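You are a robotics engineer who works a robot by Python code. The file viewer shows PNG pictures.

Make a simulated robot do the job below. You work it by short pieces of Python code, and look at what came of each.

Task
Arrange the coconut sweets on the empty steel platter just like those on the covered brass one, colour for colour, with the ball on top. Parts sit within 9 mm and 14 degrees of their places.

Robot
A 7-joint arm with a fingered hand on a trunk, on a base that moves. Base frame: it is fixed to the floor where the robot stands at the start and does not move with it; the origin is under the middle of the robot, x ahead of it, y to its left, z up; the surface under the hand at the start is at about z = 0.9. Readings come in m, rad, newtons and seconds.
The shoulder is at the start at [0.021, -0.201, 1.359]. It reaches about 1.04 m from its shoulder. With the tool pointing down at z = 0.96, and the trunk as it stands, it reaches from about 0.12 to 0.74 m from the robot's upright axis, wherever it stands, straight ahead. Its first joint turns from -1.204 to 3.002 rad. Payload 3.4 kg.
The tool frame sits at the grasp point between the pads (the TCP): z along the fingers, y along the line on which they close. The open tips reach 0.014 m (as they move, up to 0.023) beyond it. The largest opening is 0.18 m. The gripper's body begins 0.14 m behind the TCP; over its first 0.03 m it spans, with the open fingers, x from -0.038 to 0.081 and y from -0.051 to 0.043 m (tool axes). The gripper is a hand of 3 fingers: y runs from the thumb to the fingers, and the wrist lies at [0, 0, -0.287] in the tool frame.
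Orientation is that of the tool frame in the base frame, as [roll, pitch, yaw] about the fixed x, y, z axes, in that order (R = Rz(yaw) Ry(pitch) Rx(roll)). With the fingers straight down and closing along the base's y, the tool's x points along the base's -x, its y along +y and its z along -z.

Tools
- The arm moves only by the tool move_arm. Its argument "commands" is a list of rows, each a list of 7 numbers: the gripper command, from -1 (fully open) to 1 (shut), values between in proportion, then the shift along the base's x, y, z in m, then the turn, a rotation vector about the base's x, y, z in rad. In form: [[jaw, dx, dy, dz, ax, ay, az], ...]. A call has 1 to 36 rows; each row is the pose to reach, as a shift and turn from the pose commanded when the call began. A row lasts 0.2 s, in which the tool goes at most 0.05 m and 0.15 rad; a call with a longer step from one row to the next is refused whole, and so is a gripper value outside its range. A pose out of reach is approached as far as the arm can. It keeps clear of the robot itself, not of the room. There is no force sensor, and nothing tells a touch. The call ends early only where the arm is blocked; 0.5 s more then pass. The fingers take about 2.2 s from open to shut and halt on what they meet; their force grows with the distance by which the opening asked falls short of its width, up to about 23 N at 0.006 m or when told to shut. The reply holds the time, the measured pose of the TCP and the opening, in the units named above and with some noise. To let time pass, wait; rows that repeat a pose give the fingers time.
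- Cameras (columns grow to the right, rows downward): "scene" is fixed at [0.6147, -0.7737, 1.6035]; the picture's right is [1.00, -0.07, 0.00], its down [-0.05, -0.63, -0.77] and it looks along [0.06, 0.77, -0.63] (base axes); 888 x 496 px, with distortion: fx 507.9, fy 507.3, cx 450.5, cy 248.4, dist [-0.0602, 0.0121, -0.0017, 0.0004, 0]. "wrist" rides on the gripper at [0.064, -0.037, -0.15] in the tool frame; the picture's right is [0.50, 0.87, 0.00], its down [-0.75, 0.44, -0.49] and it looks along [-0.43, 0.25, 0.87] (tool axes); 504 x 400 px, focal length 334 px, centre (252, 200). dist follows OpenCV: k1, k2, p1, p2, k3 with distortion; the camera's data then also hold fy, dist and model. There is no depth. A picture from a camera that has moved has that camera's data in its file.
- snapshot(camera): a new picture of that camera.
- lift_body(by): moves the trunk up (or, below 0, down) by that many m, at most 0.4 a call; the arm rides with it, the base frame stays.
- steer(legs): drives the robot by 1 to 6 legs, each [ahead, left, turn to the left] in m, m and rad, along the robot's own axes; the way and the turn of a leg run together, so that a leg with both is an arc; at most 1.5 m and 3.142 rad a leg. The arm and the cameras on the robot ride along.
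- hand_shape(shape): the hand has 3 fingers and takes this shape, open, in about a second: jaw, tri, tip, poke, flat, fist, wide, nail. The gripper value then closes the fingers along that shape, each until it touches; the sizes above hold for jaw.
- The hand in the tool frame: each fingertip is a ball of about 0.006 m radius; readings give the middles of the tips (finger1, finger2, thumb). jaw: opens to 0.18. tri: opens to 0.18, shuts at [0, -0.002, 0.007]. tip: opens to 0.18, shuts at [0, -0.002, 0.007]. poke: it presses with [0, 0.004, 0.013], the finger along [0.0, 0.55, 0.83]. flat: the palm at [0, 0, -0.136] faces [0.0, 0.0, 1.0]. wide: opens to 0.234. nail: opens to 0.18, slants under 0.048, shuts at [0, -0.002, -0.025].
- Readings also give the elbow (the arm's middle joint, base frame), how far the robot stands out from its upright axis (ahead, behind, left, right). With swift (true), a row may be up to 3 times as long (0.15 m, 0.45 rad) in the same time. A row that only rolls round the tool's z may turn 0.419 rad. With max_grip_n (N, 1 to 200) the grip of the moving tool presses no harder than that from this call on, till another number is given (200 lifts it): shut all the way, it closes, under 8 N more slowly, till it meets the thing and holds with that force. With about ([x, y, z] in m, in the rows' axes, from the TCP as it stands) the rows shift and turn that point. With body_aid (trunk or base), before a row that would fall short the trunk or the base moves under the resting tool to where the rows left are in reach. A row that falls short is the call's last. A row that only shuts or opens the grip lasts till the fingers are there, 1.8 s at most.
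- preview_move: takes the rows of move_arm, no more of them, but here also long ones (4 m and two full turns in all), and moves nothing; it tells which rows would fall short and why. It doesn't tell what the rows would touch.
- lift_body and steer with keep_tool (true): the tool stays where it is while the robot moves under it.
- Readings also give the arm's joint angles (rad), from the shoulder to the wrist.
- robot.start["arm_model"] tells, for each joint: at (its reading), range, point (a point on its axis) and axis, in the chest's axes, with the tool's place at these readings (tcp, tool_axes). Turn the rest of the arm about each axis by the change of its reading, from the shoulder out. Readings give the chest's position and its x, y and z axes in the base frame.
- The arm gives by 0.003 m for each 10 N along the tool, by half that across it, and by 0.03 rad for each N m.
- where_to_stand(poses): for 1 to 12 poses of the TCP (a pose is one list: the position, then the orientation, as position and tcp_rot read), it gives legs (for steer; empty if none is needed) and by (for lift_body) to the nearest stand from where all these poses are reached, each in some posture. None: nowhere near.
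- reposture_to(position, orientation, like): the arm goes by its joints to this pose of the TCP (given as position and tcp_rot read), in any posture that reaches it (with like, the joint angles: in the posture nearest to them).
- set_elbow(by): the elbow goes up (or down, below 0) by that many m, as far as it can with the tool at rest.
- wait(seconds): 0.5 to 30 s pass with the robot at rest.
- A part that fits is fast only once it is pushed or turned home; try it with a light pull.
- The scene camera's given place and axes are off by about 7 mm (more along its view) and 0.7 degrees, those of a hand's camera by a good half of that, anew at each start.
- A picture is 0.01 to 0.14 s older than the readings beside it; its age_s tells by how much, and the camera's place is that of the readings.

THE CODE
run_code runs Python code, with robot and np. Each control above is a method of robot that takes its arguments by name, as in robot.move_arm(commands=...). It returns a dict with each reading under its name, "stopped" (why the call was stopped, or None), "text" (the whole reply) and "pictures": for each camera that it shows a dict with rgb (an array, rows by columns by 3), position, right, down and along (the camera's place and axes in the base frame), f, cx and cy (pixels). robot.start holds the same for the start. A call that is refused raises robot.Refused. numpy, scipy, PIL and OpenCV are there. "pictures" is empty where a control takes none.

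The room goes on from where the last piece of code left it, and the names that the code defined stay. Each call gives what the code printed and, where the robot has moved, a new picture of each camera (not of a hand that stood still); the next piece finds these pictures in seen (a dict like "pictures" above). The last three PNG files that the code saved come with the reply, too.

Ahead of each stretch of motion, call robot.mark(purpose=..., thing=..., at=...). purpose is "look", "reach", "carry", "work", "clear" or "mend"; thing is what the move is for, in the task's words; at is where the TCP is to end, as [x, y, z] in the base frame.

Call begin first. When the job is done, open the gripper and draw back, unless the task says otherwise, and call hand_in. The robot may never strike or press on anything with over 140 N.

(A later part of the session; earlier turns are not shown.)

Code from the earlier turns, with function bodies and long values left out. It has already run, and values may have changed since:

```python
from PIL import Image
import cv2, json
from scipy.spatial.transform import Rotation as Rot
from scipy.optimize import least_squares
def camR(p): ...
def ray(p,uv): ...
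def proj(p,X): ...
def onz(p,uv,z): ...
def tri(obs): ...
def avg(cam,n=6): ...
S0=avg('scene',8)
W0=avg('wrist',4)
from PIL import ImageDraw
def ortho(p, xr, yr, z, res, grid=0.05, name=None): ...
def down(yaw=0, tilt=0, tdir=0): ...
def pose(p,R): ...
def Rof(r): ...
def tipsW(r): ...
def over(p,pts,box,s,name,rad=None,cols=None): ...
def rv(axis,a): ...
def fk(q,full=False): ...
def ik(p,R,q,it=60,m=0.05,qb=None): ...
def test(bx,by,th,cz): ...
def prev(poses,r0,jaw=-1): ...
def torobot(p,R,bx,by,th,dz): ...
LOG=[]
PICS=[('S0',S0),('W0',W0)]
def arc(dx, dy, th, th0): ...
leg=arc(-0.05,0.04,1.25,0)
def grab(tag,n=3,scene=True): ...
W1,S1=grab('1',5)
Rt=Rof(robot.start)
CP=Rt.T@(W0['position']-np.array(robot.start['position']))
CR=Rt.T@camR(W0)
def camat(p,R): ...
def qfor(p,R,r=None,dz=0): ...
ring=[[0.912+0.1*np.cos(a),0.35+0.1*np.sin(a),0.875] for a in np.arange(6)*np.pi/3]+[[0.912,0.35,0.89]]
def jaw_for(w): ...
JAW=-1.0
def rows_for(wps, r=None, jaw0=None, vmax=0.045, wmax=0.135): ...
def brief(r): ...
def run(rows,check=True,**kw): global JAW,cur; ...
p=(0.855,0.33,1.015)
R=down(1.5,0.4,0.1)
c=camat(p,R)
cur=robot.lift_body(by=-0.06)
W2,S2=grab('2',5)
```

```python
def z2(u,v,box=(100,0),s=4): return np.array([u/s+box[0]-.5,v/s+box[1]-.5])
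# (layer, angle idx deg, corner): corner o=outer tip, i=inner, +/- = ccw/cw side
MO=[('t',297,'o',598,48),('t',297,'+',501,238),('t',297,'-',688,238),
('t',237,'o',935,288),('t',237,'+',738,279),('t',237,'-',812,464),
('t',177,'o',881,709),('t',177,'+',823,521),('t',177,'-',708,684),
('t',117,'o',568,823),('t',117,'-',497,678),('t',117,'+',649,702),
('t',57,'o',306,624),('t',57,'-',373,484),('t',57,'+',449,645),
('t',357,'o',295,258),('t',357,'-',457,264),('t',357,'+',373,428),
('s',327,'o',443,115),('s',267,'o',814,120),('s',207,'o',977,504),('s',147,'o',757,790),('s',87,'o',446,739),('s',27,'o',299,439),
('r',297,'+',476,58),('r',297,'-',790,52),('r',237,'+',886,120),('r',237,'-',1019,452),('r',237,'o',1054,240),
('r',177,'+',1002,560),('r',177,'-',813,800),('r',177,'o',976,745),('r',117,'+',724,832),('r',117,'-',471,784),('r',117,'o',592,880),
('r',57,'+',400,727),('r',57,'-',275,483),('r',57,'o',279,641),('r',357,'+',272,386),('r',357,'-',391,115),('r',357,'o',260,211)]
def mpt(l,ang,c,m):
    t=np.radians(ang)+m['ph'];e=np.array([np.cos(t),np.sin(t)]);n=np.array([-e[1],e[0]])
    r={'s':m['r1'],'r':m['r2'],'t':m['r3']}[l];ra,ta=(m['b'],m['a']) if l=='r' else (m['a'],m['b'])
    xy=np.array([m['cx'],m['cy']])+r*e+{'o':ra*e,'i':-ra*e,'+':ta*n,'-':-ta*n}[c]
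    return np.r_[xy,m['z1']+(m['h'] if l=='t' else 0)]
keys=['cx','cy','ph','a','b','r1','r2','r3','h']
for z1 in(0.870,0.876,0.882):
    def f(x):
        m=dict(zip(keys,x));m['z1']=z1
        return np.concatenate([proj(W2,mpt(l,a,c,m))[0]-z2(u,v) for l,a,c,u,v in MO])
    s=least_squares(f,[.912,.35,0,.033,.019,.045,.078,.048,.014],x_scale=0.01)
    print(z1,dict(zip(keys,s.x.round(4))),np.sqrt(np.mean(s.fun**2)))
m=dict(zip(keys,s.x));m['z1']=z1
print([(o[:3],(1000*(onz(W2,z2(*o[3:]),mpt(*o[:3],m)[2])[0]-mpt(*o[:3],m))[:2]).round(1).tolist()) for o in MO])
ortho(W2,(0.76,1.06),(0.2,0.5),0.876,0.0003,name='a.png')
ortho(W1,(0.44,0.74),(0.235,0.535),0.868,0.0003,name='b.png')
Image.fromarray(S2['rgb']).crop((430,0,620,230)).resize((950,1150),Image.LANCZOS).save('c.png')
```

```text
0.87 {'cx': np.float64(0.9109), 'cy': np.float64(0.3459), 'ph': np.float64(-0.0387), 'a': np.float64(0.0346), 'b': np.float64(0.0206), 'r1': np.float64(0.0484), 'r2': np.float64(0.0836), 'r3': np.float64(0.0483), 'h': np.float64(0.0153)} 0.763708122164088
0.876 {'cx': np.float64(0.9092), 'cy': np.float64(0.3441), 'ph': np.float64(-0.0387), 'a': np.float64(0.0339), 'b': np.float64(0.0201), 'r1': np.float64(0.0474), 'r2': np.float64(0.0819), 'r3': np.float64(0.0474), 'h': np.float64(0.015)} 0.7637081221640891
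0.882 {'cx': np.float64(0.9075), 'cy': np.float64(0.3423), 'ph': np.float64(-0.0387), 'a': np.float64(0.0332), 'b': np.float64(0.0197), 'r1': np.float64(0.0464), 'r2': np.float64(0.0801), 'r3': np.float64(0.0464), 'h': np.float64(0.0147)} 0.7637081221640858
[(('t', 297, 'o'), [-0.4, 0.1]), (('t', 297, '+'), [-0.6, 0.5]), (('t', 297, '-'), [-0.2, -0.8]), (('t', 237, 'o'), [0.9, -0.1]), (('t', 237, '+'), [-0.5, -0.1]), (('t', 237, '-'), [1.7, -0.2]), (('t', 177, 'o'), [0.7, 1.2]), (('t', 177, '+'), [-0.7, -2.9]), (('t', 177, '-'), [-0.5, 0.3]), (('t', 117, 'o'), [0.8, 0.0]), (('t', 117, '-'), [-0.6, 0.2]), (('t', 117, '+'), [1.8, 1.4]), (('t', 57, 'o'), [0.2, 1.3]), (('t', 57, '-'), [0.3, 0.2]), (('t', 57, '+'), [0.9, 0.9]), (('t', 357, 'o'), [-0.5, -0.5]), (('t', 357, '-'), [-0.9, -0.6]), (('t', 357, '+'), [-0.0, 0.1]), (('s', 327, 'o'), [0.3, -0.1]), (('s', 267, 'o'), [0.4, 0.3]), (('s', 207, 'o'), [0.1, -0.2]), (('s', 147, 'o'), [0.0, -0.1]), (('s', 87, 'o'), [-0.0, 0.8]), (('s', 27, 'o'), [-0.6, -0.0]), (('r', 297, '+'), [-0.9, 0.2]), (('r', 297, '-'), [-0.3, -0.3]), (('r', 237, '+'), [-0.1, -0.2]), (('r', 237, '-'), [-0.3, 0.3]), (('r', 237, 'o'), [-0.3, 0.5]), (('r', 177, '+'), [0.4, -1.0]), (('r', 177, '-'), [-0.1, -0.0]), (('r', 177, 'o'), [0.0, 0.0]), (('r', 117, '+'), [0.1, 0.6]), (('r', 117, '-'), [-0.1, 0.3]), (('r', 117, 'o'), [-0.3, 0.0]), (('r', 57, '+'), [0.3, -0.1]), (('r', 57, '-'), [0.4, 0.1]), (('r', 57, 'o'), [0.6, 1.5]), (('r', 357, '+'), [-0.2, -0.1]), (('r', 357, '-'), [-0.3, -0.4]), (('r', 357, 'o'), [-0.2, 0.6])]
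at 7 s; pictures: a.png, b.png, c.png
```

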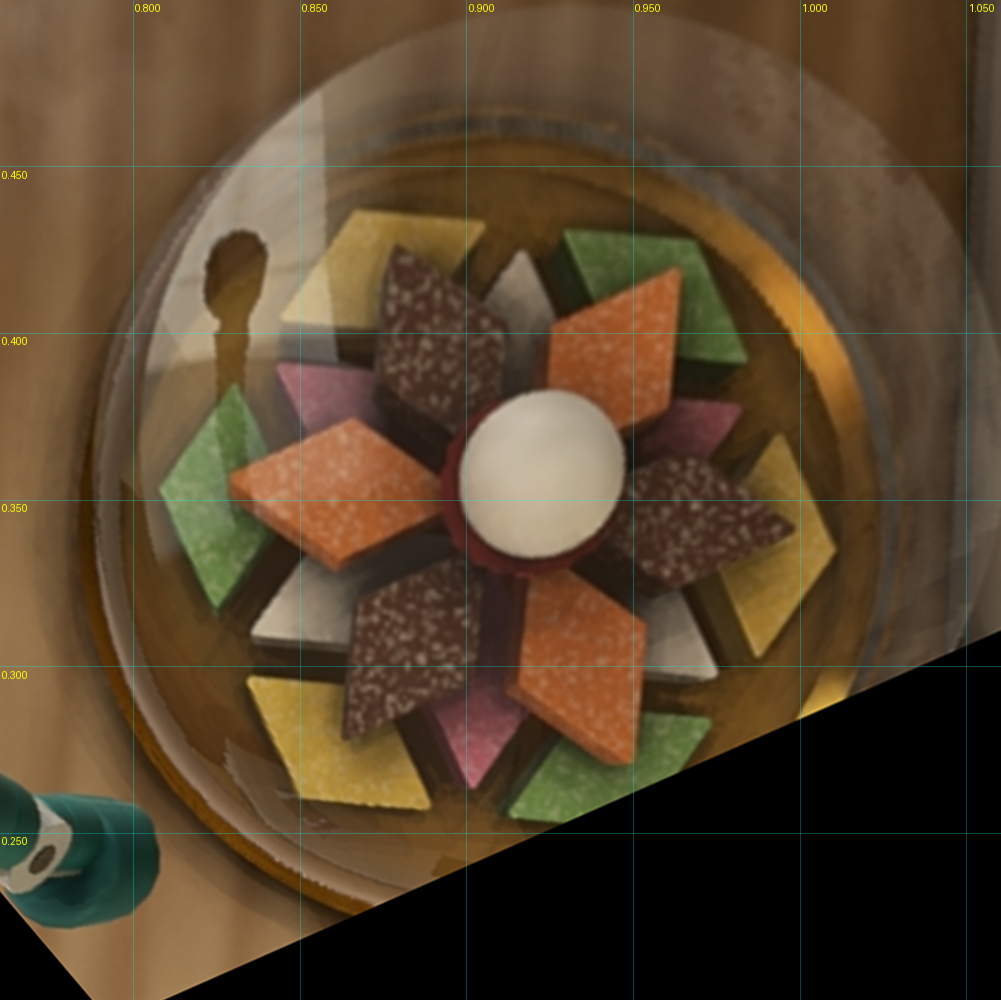

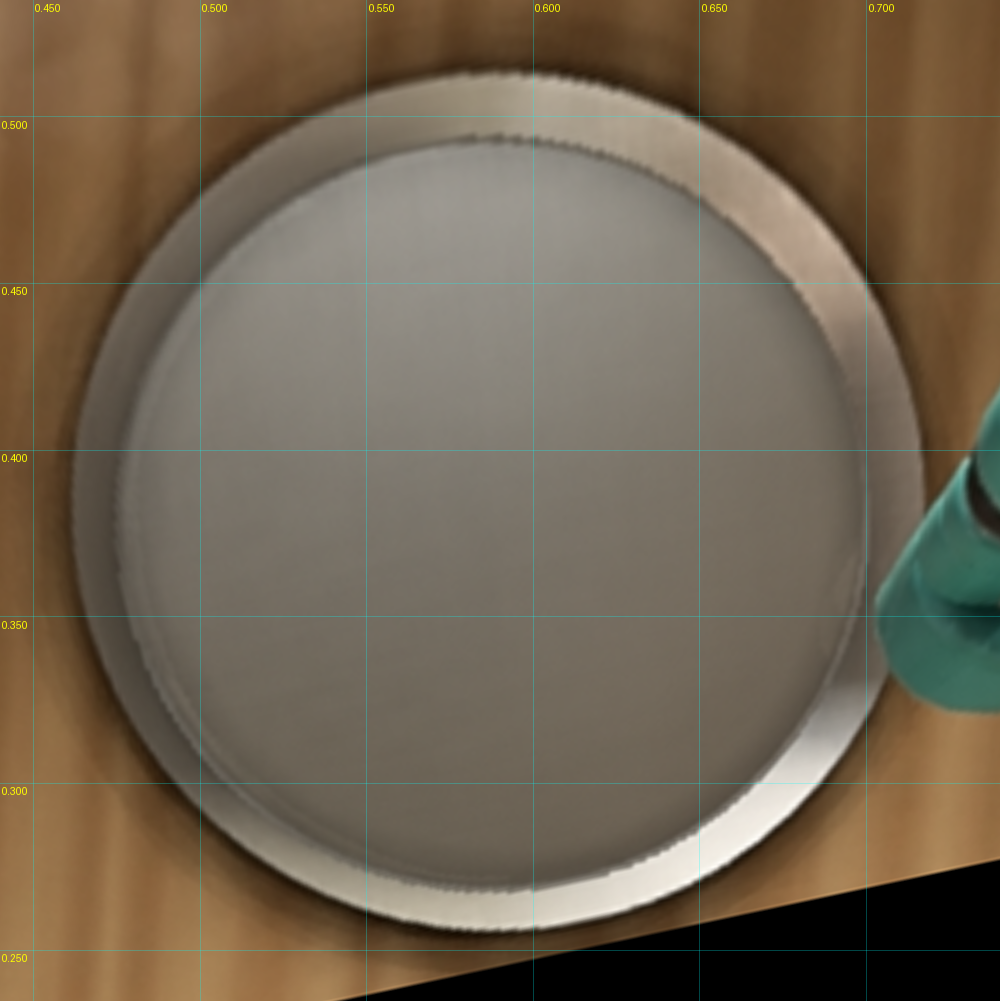

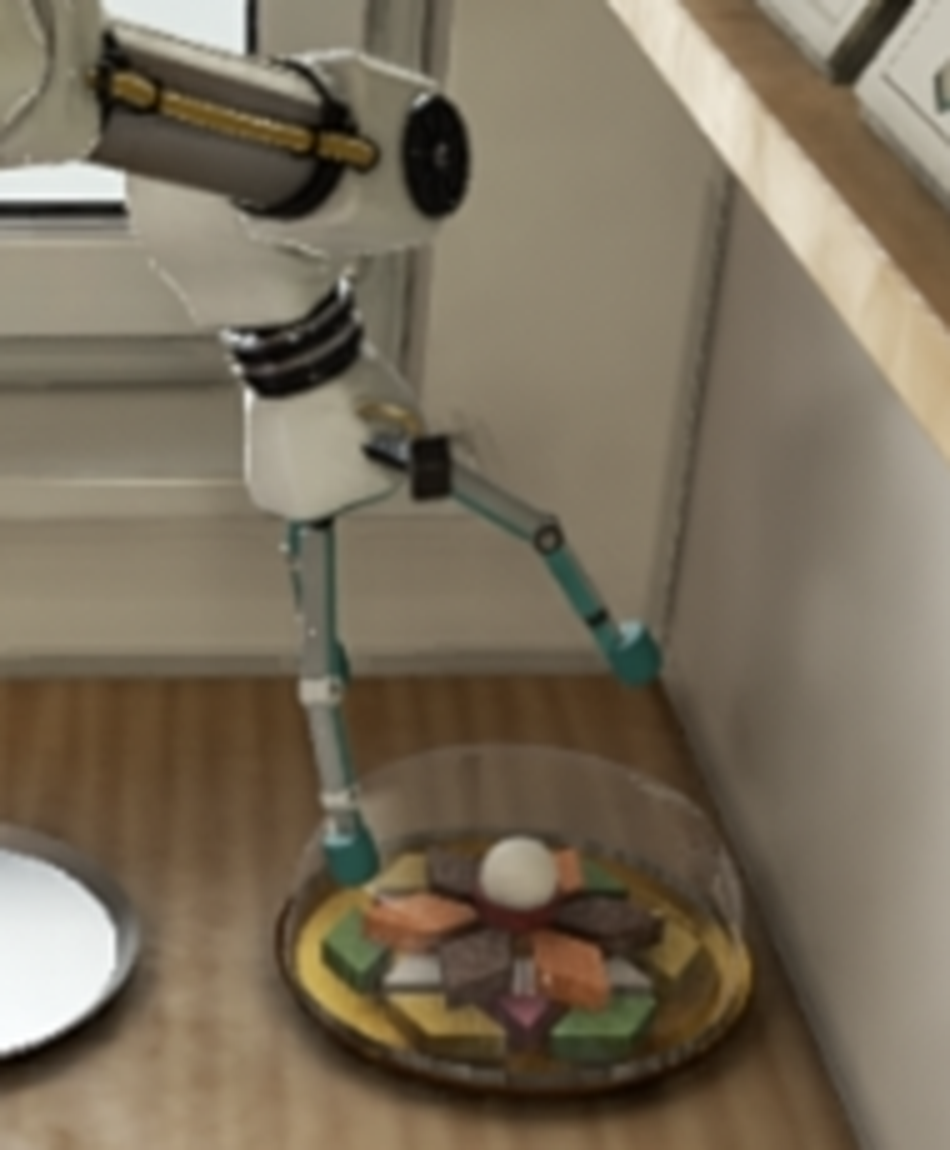

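```python
from scipy.ndimage import map_coordinates, gaussian_filter, gaussian_filter1d
A_,B_,H_=0.0346,0.020,0.015
PZ={'Y2':(0.4225,0.173,-37),'G1':(0.614,0.0765,95),'B2':(0.556,0.001,18),'P1':(0.653,-0.027,117),'W1':(0.745,0.028,-20),'W2':(0.7475,-0.058,84),'G3':(0.887,0.111,104),'W3':(0.986,0.094,31),'Y3':(0.864,0.001,-42),'O3':(0.979,-0.077,33),'P2':(0.842,-0.116,83),'P3':(0.4165,-0.051,65),'G2':(0.539,-0.185,85),'B1':(0.5365,-0.286,68),'Y1':(0.418,-0.302,16),'O1':(0.7215,-0.306,31),'B3':(0.8515,-0.266,3),'O2':(0.9375,-0.259,-10)}
PZ={k:np.array([v[0],v[1],0.872,np.radians(v[2])]) for k,v in PZ.items()}
ONTRAY=['G1','B2','P1','W1','W2','G2','B1','O1']
def corners(s,a=None,b=None,dz=0):
    a=a or A_;b=b or B_
    e=np.array([np.cos(s[3]),np.sin(s[3]),0]);n=np.array([-e[1],e[0],0]);c=np.array([s[0],s[1],s[2]+dz])
    return np.array([c+a*e,c+b*n,c-a*e,c-b*n])
def prep(p):
    if 'lab' not in p:
        rgb=p['rgb'].astype(np.float32)/255
        p['lab']=cv2.cvtColor(gaussian_filter(rgb,(0.6,0.6,0)),cv2.COLOR_RGB2Lab)
        hsv=cv2.cvtColor(gaussian_filter(rgb,(1,1,0)),cv2.COLOR_RGB2HSV)
        teal=(hsv[...,0]>145)&(hsv[...,0]<195)&(hsv[...,1]>0.25)&(hsv[...,2]>0.08)
        teal=cv2.morphologyEx(teal.astype(np.uint8),cv2.MORPH_OPEN,np.ones((3,3),np.uint8))
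        p['teal']=cv2.dilate(teal,np.ones((5,5),np.uint8))>0
    return p
def edgepts(p,C,w,n=12,thr=2.0):
    prep(p);uv=proj(p,C);out=[];Hh,Ww=p['teal'].shape;cen=uv.mean(0)
    for i in range(len(C)):
        a,b=uv[i],uv[(i+1)%len(C)];t=(b-a);L=np.linalg.norm(t);t/=L;nn=np.array([-t[1],t[0]])
        if nn@((a+b)/2-cen)<0: nn=-nn
        ds=np.arange(-w-1,w+1.01,0.25)
        for s in np.linspace(0.18,0.82,n):
            c=a+(b-a)*s;P=c+ds[:,None]*nn
            if P[:,0].min()<2 or P[:,1].min()<2 or P[:,0].max()>Ww-3 or P[:,1].max()>Hh-3: continue
            if p['teal'][int(round(c[1])),int(round(c[0]))]: continue
            prof=np.mean([[map_coordinates(p['lab'][...,k],[(P+t*o)[:,1],(P+t*o)[:,0]],order=1,mode='nearest') for k in range(3)] for o in np.linspace(-1,1,5)*max(1,L*0.05)],0)
            g=np.linalg.norm(gaussian_filter1d(prof,2,axis=1,order=1,mode='nearest'),axis=0)*4
            sc=g*np.exp(-0.5*(ds/w)**2);k=int(np.argmax(sc[4:-4]))+4
            while 0<k<len(g)-1 and max(g[k-1],g[k+1])>g[k]: k+=1 if g[k+1]>g[k-1] else -1
            if k<3 or k>len(g)-4 or g[k]<thr: continue
            d=ds[k]+0.25*0.5*(g[k-1]-g[k+1])/(g[k-1]-2*g[k]+g[k+1]-1e-9)
            q=c+d*nn
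            if p['teal'][int(round(q[1])),int(round(q[0]))]: continue
            out.append((i,*q))
    return np.array(out).reshape(-1,3)
def eres(p,C,E):
    uv=proj(p,C);i=E[:,0].astype(int);a=uv[i];b=uv[(i+1)%len(C)];t=b-a;t/=np.linalg.norm(t,axis=1,keepdims=True)
    return t[:,0]*(E[:,2]-a[:,1])-t[:,1]*(E[:,1]-a[:,0])
def fitpiece(p,s,ws=(4,2.5,1.5),edges=None,n=12):
    s=np.array(s,float)
    for w in ws:
        E=edgepts(p,corners(s),w,n)
        if edges is not None: E=E[np.isin(E[:,0],edges)]
        if len(E)<8: return s,E,9
        s0=s.copy()
        f=lambda x:np.r_[eres(p,corners([x[0],x[1],s[2],x[2]]),E),(x[:2]-s0[:2])/0.01,(x[2]-s0[3])/0.3]
        r=least_squares(f,s[[0,1,3]],loss='soft_l1',f_scale=0.4,x_scale=[.001,.001,.03])
        s[[0,1,3]]=r.x
    return s,E,float(np.median(np.abs(r.fun[:-3])))
def show(p,polys,box=None,s=2.5,name='a.png',pts=None):
    box=box or (0,0,p['rgb'].shape[1],p['rgb'].shape[0])
    im=Image.fromarray(p['rgb']).crop(box).resize((int((box[2]-box[0])*s),int((box[3]-box[1])*s)),Image.BICUBIC);d=ImageDraw.Draw(im)
    for C in polys:
        uv=(proj(p,C)+.5-box[:2])*s;d.line([tuple(u) for u in uv]+[tuple(uv[0])],fill=(0,255,255))
    if pts is not None:
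        for u in (np.array(pts)+.5-box[:2])*s: d.ellipse([u[0]-1,u[1]-1,u[0]+1,u[1]+1],fill=(255,0,0))
    if name: im.save(name)
    return im
ES={};FS={}
for k,s in PZ.items():
    FS[k],ES[k],e=fitpiece(S1,s,(2,1.5,1.2));print(k,FS[k][:2].round(4),np.degrees(FS[k][3]).round(1),len(ES[k]),round(e,2))
show(S1,[corners(s) for s in FS.values()],(280,220,650,450),4,'a.png',np.vstack([e[:,1:] for e in ES.values()]))
EW={};FW={}
for k in['Y1','B1','G2','O1','B2','P1','W1','W2','B3','O2','P2','G1']:
    FW[k],EW[k],e=fitpiece(W0,FS[k]+[-0.001,-0.007,0,0],(4,3,2,1.5));print(k,(1000*(FW[k]-FS[k])[:2]).round(1),np.degrees(FW[k][3]-FS[k][3]).round(1),len(EW[k]),round(e,2))
show(W0,[corners(s) for s in FW.values()],(180,90,504,400),4,'b.png',np.vstack([e[:,1:] for e in EW.values()]))
```

```text
Y2 [0.4218 0.1728] -36.7 48 0.07
G1 [0.614  0.0779] 97.0 48 0.21
B2 [0.5551 0.0036] 8.1 48 0.2
P1 [ 0.6526 -0.0262] 117.2 48 0.17
W1 [0.7453 0.03  ] -19.9 48 0.24
W2 [ 0.7474 -0.0574] 84.8 48 0.24
G3 [0.888  0.1132] 112.1 48 0.11
W3 [0.9856 0.0949] 25.3 48 0.23
Y3 [8.646e-01 7.000e-04] -40.7 48 0.11
O3 [ 0.98   -0.0766] 31.9 48 0.05
P2 [ 0.8421 -0.1146] 84.8 48 0.14
P3 [ 0.4126 -0.0486] 65.6 48 0.07
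G2 [ 0.5381 -0.1842] 83.2 48 0.31
B1 [ 0.5358 -0.2832] 68.6 48 0.09
Y1 [ 0.4169 -0.3017] 16.4 48 0.1
O1 [ 0.7221 -0.3041] 25.7 48 0.21
B3 [ 0.8536 -0.2647] -2.4 48 0.14
O2 [ 0.9393 -0.2574] -11.6 48 0.05
Y1 [ 1.7 -4.6] 0.1 48 0.26
B1 [ 4.4 -5.2] -0.6 48 0.57
G2 [ 5.1 -3.7] 3.1 48 0.7
O1 [ 0.3 -9.5] -16.7 37 1.05
B2 [ 5.6 -1.3] -0.5 48 0.42
P1 [ 7.5 -0.9] 0.8 48 0.52
W1 [9.6 1. ] -0.5 48 0.53
W2 [ 9.2 -0.1] 3.5 48 0.83
B3 [ 7.8 -3.4] 0.4 48 0.24
O2 [ 9.4 -2.4] -0.7 48 0.26
P2 [ 7.6 -0.8] 0.6 48 0.27
G1 [ 8.  -1.6] -3.3 32 0.3
at 7 s; pictures: a.png, b.png
```

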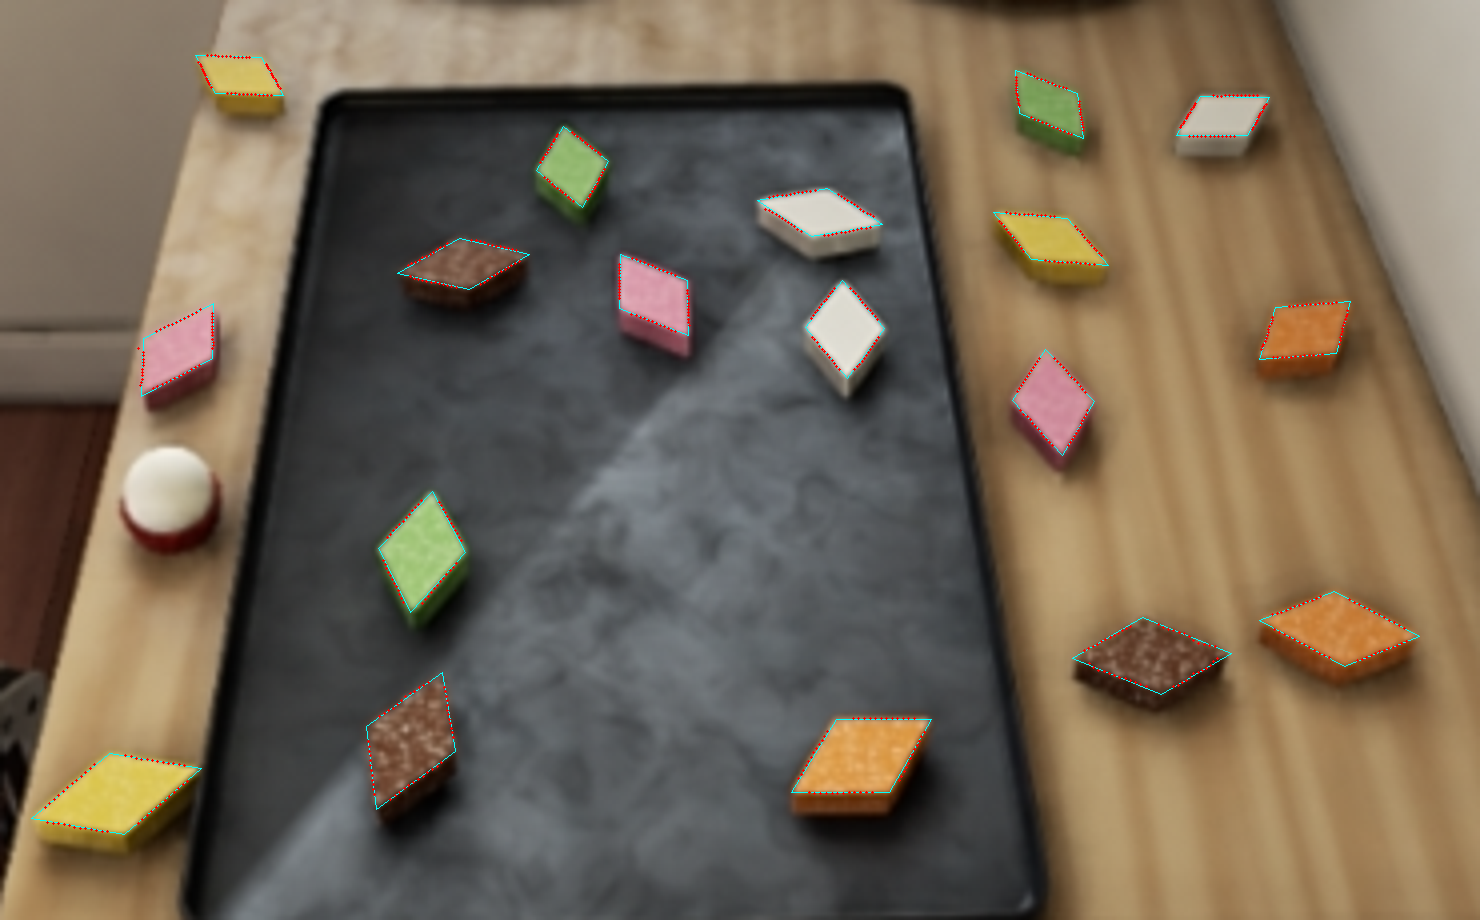

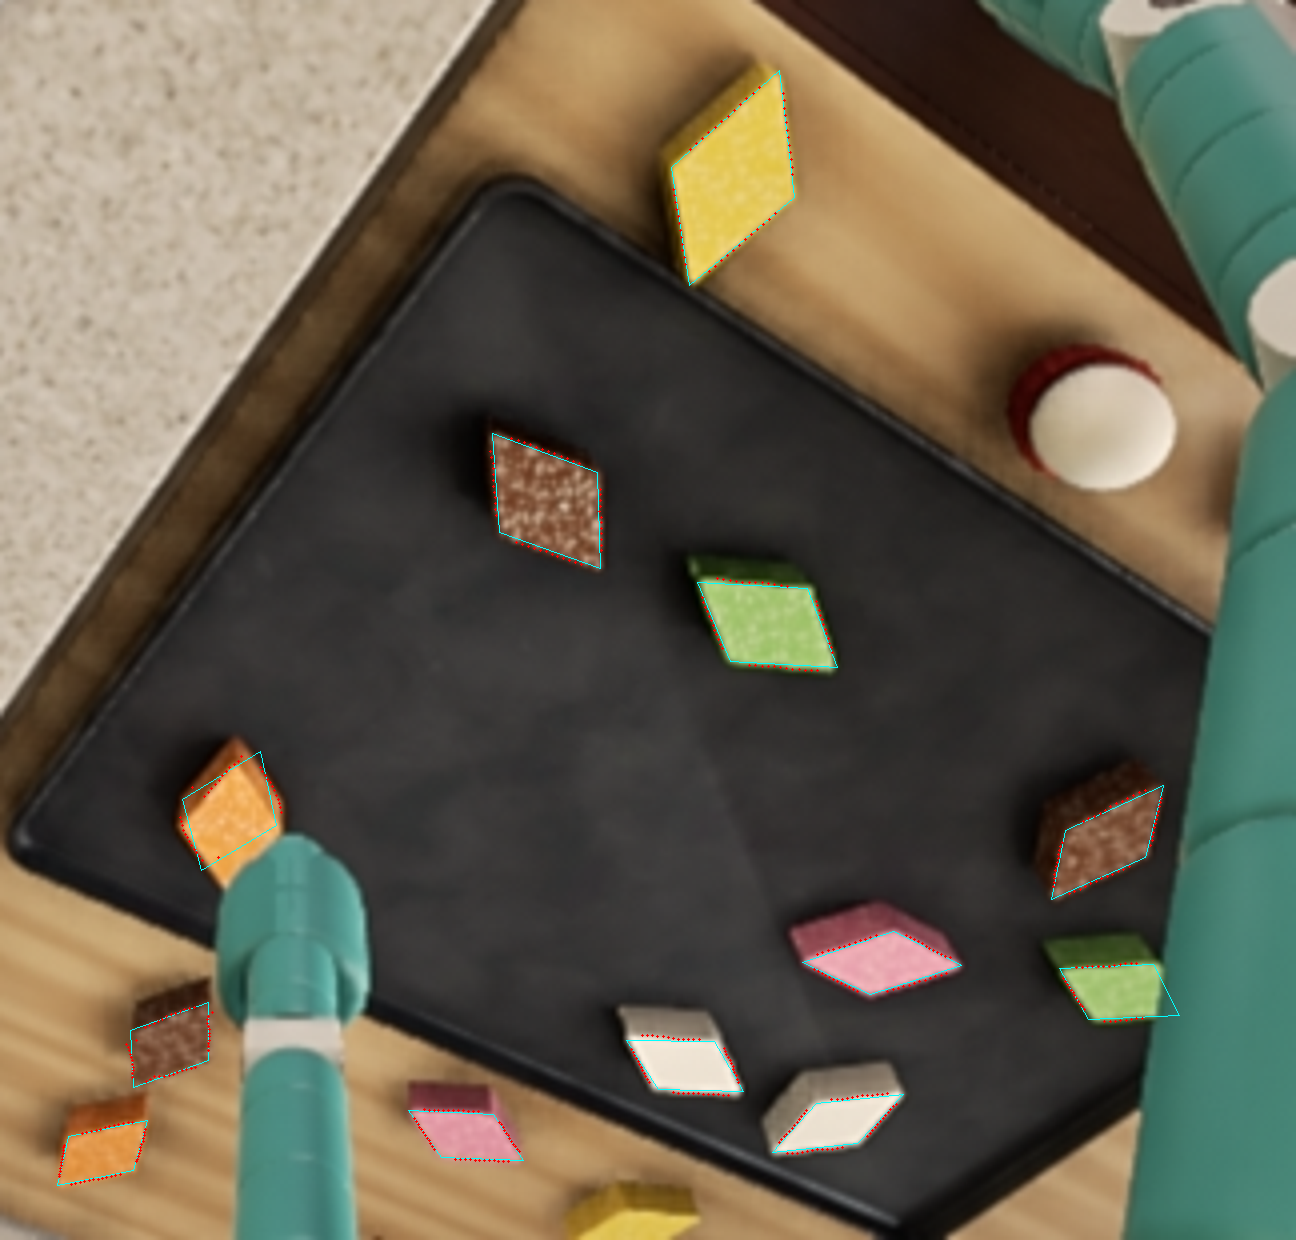

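```python
PZ={k:v.copy() for k,v in FS.items()}
def yawof(R):
    M=R@np.diag([-1.,1,-1]);return np.arctan2(M[1,0]-M[0,1],M[0,0]+M[1,1])
def smooth_rows(pts,R1,jaw1,r=None,rot_span=(0,1),jaw_span=(0,1),vmax=0.046,v0=0.02,v1=0.015,acc=0.014,rad=0.04,Rfun=None,wmax=0.14):
    # flowing path through pts with rounded corners; turn and jaw change on the way
    r=r or cur;p0=np.array(r['position']);R0=Rof(r)
    P=[p0]+[np.array(p,float) for p in pts];D=[P[0]]
    for i in range(1,len(P)-1):
        a=P[i]-P[i-1];b=P[i+1]-P[i];la=np.linalg.norm(a);lb=np.linalg.norm(b)
        ra=min(rad,la*.5);rb=min(rad,lb*.5);A=P[i]-a/la*ra;B=P[i]+b/lb*rb
        for t in np.linspace(0,1,12): D.append((1-t)**2*A+2*t*(1-t)*P[i]+t*t*B)
    D.append(P[-1]);D=np.array(D);S=np.r_[0,np.cumsum(np.linalg.norm(np.diff(D,axis=0),axis=1))];L=S[-1]
    d=Rot.from_matrix(R1@R0.T).as_rotvec()
    ramp=lambda s,sp:float(np.clip((s/L-sp[0])/(sp[1]-sp[0]),0,1))
    ss=np.linspace(0,L,400)
    v=np.minimum(vmax,np.minimum(np.sqrt(v0**2+2*acc*ss),np.sqrt(v1**2+2*acc*(L-ss))))
    if np.linalg.norm(d)>1e-3:
        vr=wmax*(rot_span[1]-rot_span[0])*L/np.linalg.norm(d)
        v=np.where((ss/L>=rot_span[0]-.01)&(ss/L<=rot_span[1]+.01),np.minimum(v,vr),v)
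    T=np.r_[0,np.cumsum(np.diff(ss)/v[1:])];n=int(np.ceil(T[-1]));rows=[]
    for k in range(1,n+1):
        s=np.interp(T[-1]*k/n,T,ss);p=np.array([np.interp(s,S,D[:,i]) for i in range(3)])
        rows.append([float(JAW+(jaw1-JAW)*ramp(s,jaw_span)),*map(float,p-p0),*map(float,d*ramp(s,rot_span))])
    return rows
s=PZ['W1'];psi=s[3]+np.radians(120);print(np.degrees(psi))
robot.mark(purpose='reach',thing='white sweet',at=[float(s[0]),float(s[1]),0.878])
rows=smooth_rows([(0.78,0.14,1.0),(s[0],s[1],0.935)],down(psi),jaw_for(0.060),jaw_span=(0,0.85),rot_span=(0,0.85));print(len(rows))
run(rows)
W3,S3=grab('3',4)
over(W3,tipsW(cur),(0,0,504,400),2.5,'a.png',0.006)
uv=proj(S3,cur['position'])[0].astype(int)
over(S3,tipsW(cur),(uv[0]-70,uv[1]-90,uv[0]+70,uv[1]+50),8,'b.png',0.006)
```

```text
100.14762716592043
9
t 10.3 stop None p [0.7433, 0.0294, 0.9365] rot [-3.132, -0.003, -1.397] w 0.0607 q [0.344, 1.988, -1.208, 1.349, -0.871, 0.923, 0.3] elb [0.4842, -0.1462, 1.4254]
  tips [[0.0316, 0.0174, 0.0066], [-0.0318, 0.0181, 0.0068], [0.0002, -0.0372, 0.0067]]
at 10 s; pictures: scene, wrist, a.png, b.png
```

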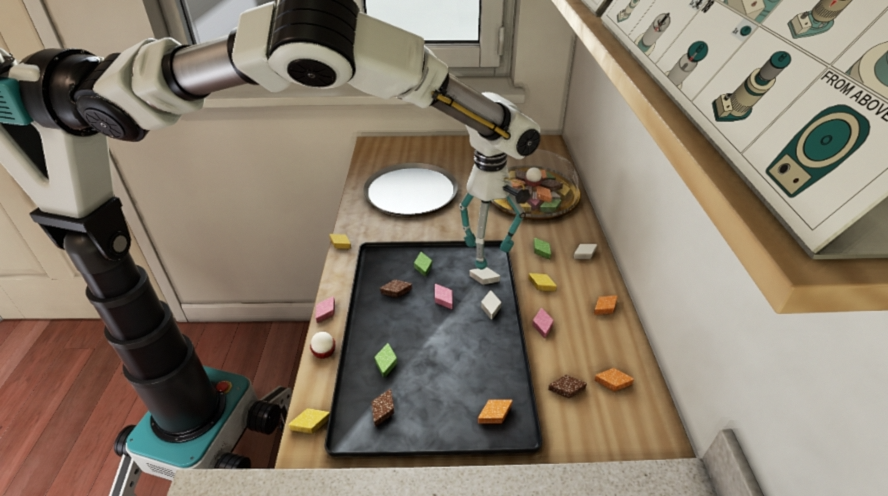

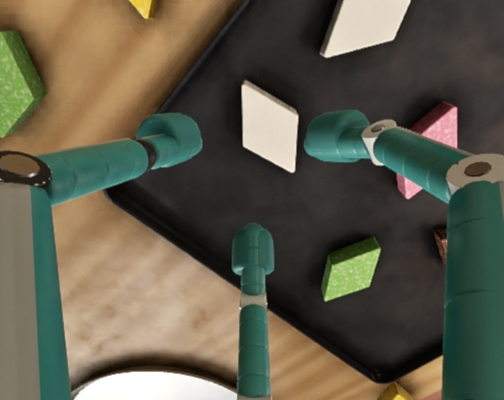

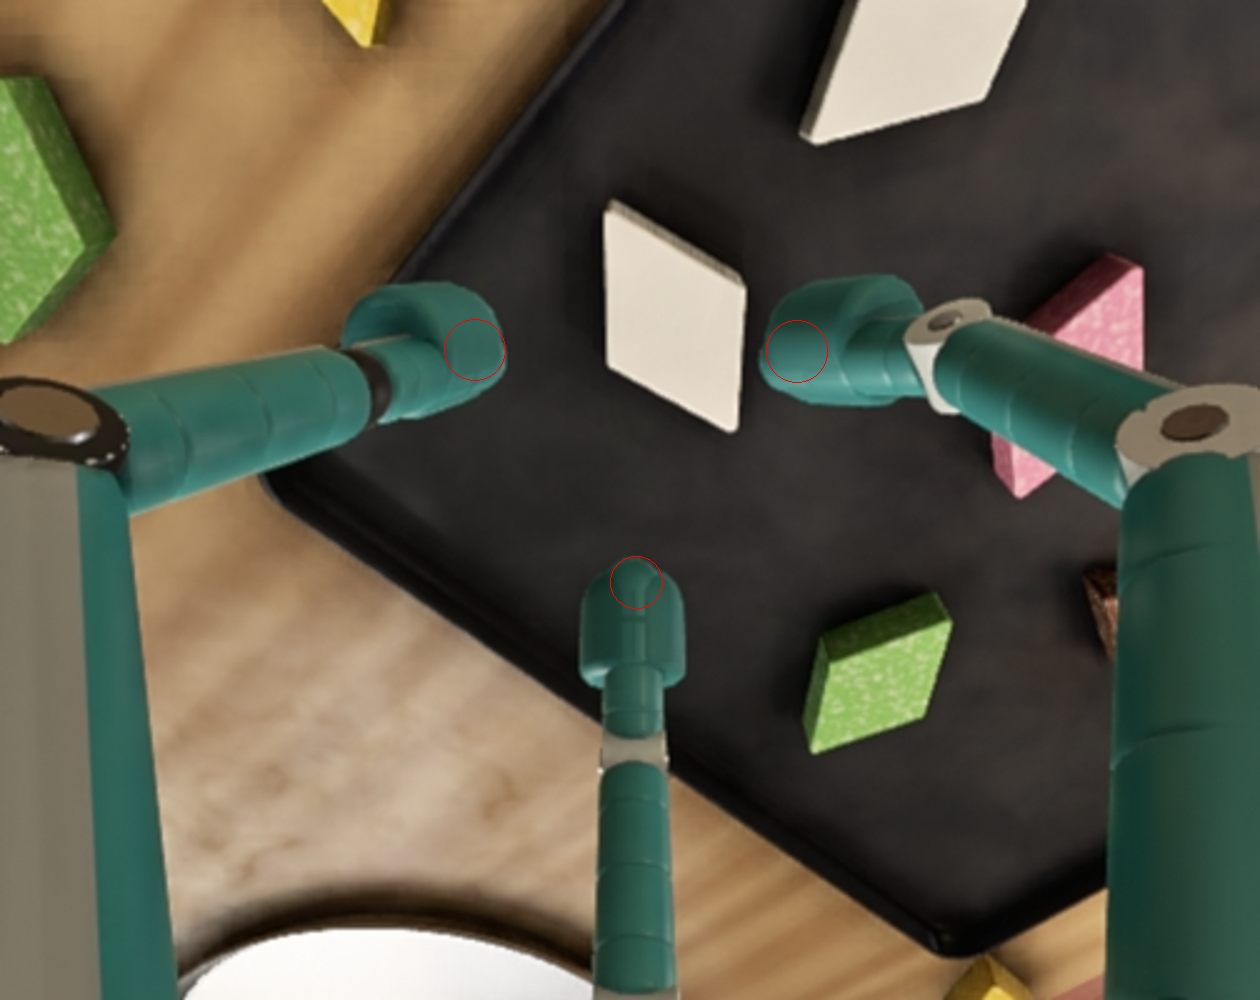

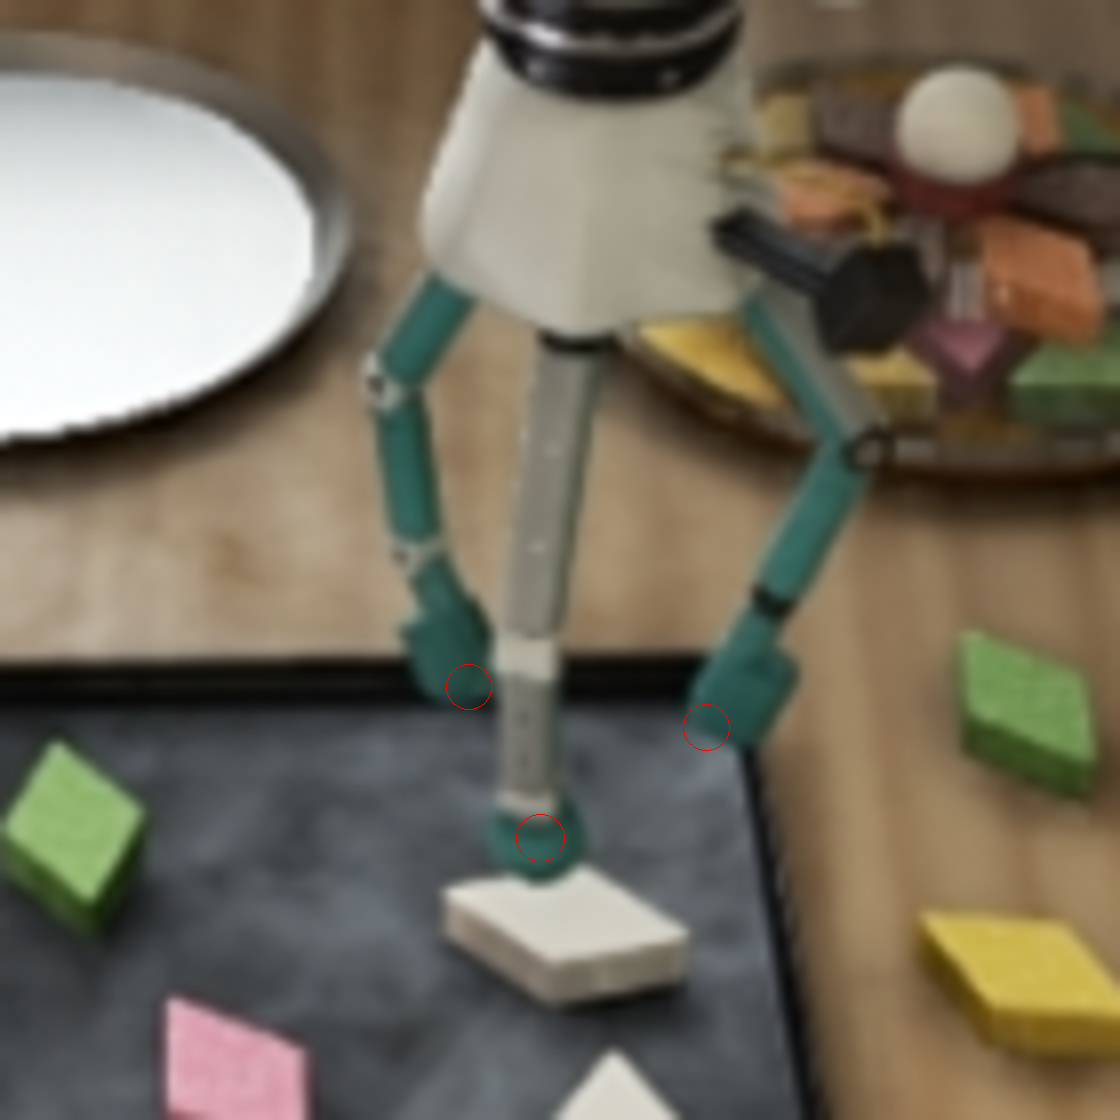

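```python
CAL=dict(sc=np.zeros(6),wr=np.zeros(6),zt=0.870,zy=0.873,a=0.0346,b=0.02)
def corr(p,c,extra=None):
    # camera with its mount corrected (shift and turn in the camera's own axes)
    q={k:v for k,v in p.items()}
    R=camR(p);c=np.array(c) if extra is None else np.array(c)+extra
    q['position']=p['position']+R@c[:3];R2=R@Rot.from_rotvec(c[3:]).as_matrix()
    q['right'],q['down'],q['along']=R2.T
    return q
def cc(p):
    prep(p);return corr(p,CAL['sc'] if 'dist' in p else CAL['wr'])
def circ(c,n=48): 
    t=np.arange(n)*2*np.pi/n;return np.c_[c[0]+c[3]*np.cos(t),c[1]+c[3]*np.sin(t),np.full(n,c[2])]
def circpts(p,c,w,thr=2.5,n=90):
    E=edgepts(p,circ(c,n),w,n=1,thr=thr);return E[:,1:]
def cres(p,c,uv):
    X=onz(p,uv,c[2]);d=np.linalg.norm(X[:,:2]-c[:2],axis=1)-c[3]
    u=(X[:,:2]-c[:2]);u/=np.linalg.norm(u,axis=1,keepdims=True)
    u3=np.c_[u,np.zeros(len(u))];t3=np.c_[-u[:,1],u[:,0],np.zeros(len(u))]
    Y=X-u3*d[:,None];a=proj(p,Y);t=proj(p,Y+1e-3*t3)-a;t/=np.linalg.norm(t,axis=1,keepdims=True)
    return t[:,0]*(uv[:,1]-a[:,1])-t[:,1]*(uv[:,0]-a[:,0])
def fitcirc(p,c,ws=(4,2.5,1.5),free=(0,1,3),mask=None):
    c=np.array(c,float);free=list(free)
    for w in ws:
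        uv=circpts(p,c,w)
        if mask is not None: uv=uv[mask(uv)]
        def f(x):
            d=c.copy();d[free]=x;return np.r_[cres(p,d,uv),(x-c[free])/0.02]
        r=least_squares(f,c[free],loss='soft_l1',f_scale=0.4,x_scale=0.001);c[free]=r.x
    return c,uv,np.median(np.abs(r.fun))
OBS=[]  # (picture, kind, name, data)
for k in FS: OBS.append((S1,'p',k,ES[k]))
for k in FW:
    if k not in('O1','G1'): OBS.append((W0,'p',k,EW[k]))
F3={}
for k,ed in[('W1',None),('G1',None),('W2',None),('G3',None),('P1',None)]:
    s,E,e=fitpiece(W3,PZ[k]+[0.003,0,0.001,0],(8,5,3,2,1.5),ed);F3[k]=(s,E);print(k,(1000*(s-PZ[k])[:2]).round(1),np.degrees(s[3]-PZ[k][3]).round(1),len(E),round(e,2))
show(W3,[corners(v[0]) for v in F3.values()],name='a.png',pts=np.vstack([v[1][:,1:] for v in F3.values()]))
cW,uvW,e=fitcirc(W1,[0.589,0.3845,0.868,0.128]);print(cW,e)
cS,uvS,e=fitcirc(S1,[0.590,0.387,0.868,0.126],(2,1.5,1.2));print(cS,e)
show(W1,[circ(cW)],(50,0,310,240),4,'b.png',uvW);show(S1,[circ(cS)],(350,150,475,230),9,'c.png',uvS)
```

```text
W1 [-2.5 20.9] -42.5 6 9
G1 [-1.  10.8] 3.7 23 0.22
W2 [2.2 0.6] -1.4 9 0.12
G3 [3. 0.] 0.0 4 9
P1 [6.4 4.1] -10.9 16 0.48
[0.589352   0.3844328  0.868      0.12823547] 0.20124098128871531
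[0.5898057  0.39503426 0.868      0.1266944 ] 0.18793295421129855
at 10 s; pictures: a.png, b.png, c.png
```

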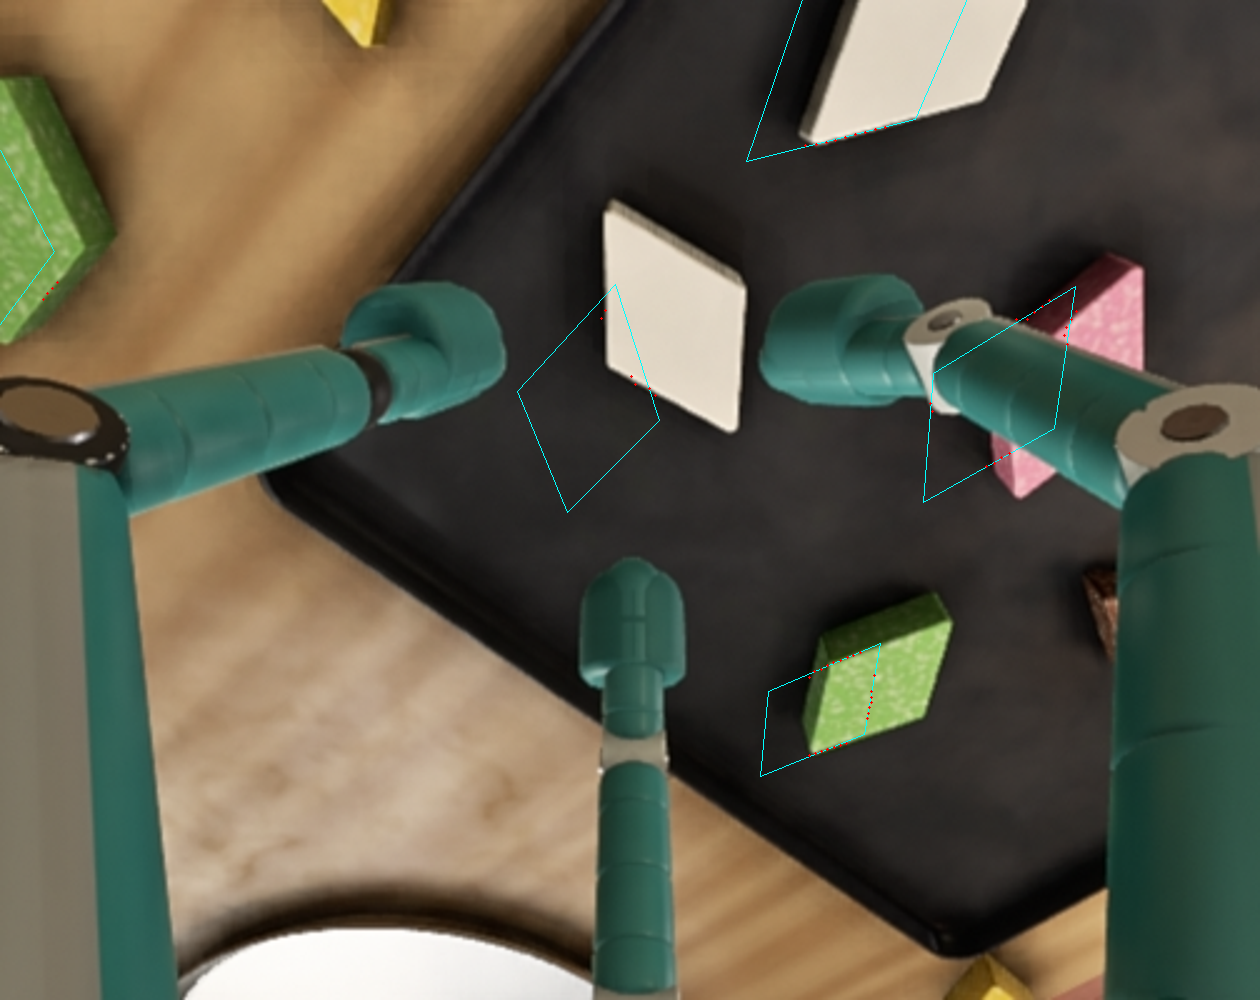

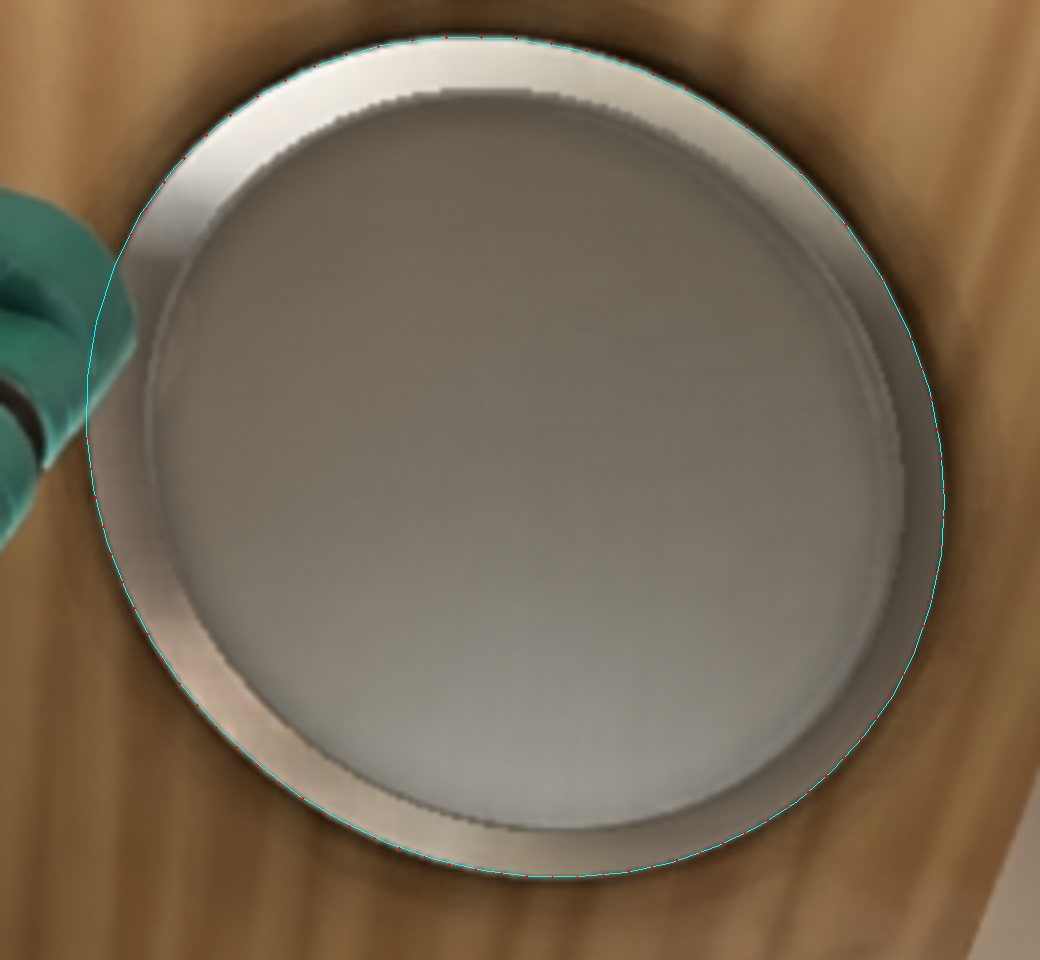

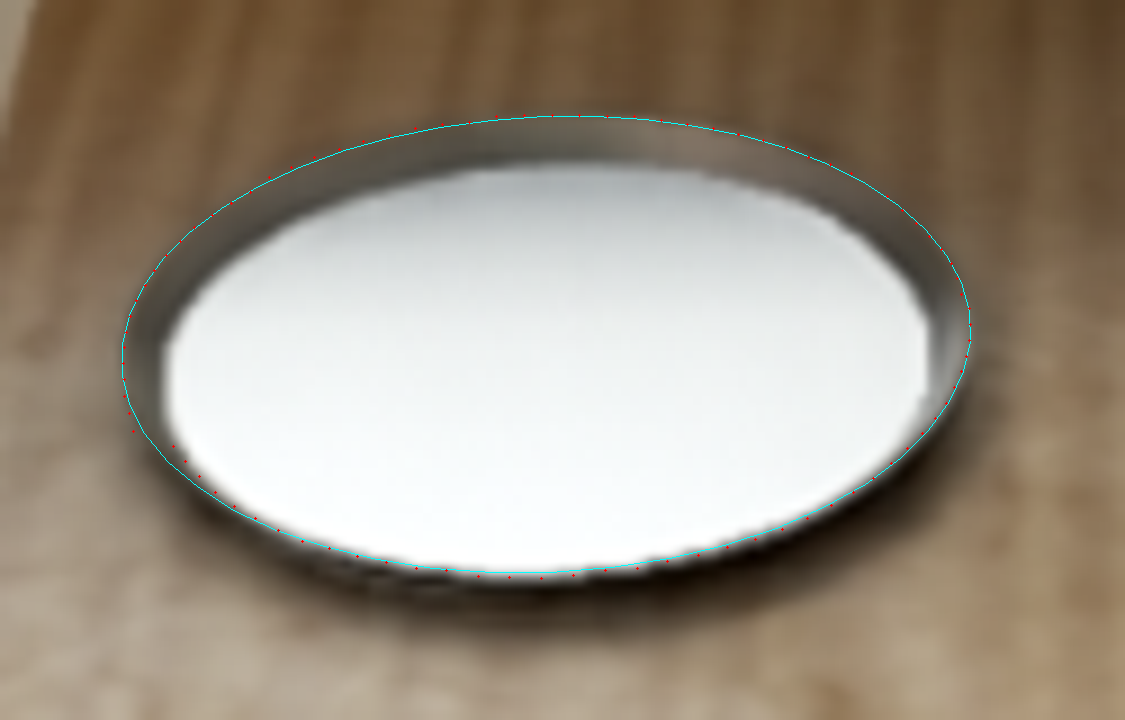

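```python
def gradimg(p):
    if 'gx' not in p:
        lab=p['lab'];p['gx']=gaussian_filter(lab,(1.2,1.2,0),order=(0,1,0));p['gy']=gaussian_filter(lab,(1.2,1.2,0),order=(1,0,0))
def coarse(p,s,rng=0.018,st=0.001,ang=(0,)):
    prep(p);gradimg(p);best=(-1,None);Hh,Ww=p['teal'].shape
    g=np.arange(-rng,rng+1e-6,st);DX,DY=[a.ravel() for a in np.meshgrid(g,g)];D=np.c_[DX,DY,0*DX]
    for da in ang:
        s2=np.array(s,float);s2[3]+=np.radians(da);C=corners(s2);uv0=proj(p,C);tot=np.zeros(len(D))
        for i in range(4):
            t=uv0[(i+1)%4]-uv0[i];t/=np.linalg.norm(t);nn=np.array([-t[1],t[0]])
            acc=np.zeros((len(D),3))
            for f in np.linspace(.1,.9,9):
                uv=proj(p,C[i]*(1-f)+C[(i+1)%4]*f+D);u=np.round(uv[:,0]).astype(int);v=np.round(uv[:,1]).astype(int)
                ok=(u>=0)&(u<Ww)&(v>=0)&(v<Hh);u=np.clip(u,0,Ww-1);v=np.clip(v,0,Hh-1);ok&=~p['teal'][v,u]
                acc+=(p['gx'][v,u]*nn[0]+p['gy'][v,u]*nn[1])*ok[:,None]
            tot+=np.sqrt(np.linalg.norm(acc,axis=1))
        k=np.argmax(tot)
        if tot[k]>best[0]: best=(tot[k],s2+np.r_[D[k],0])
    return best[1]
F3={}
for k in['W1','G1','W2','G3','P1']:
    s0=coarse(W3,PZ[k]+[0,0,0.001,0]);s,E,e=fitpiece(W3,s0,(3,2,1.5));F3[k]=(s,E);print(k,(1000*(s-PZ[k])[:2]).round(1),np.degrees(s[3]-PZ[k][3]).round(1),len(E),round(e,2))
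show(W3,[corners(v[0]) for v in F3.values()],name='a.png',pts=np.vstack([v[1][:,1:] for v in F3.values()]))
```

```text
W1 [ -5.6 -11.1] 1.5 48 0.97
G1 [-8.8 -9.8] -1.5 48 0.77
W2 [ -6.2 -11. ] -1.2 27 0.29
G3 [-2.6 -6.4] -1.5 24 0.07
P1 [ -7.  -12.6] -1.2 27 0.25
at 10 s; pictures: a.png
```

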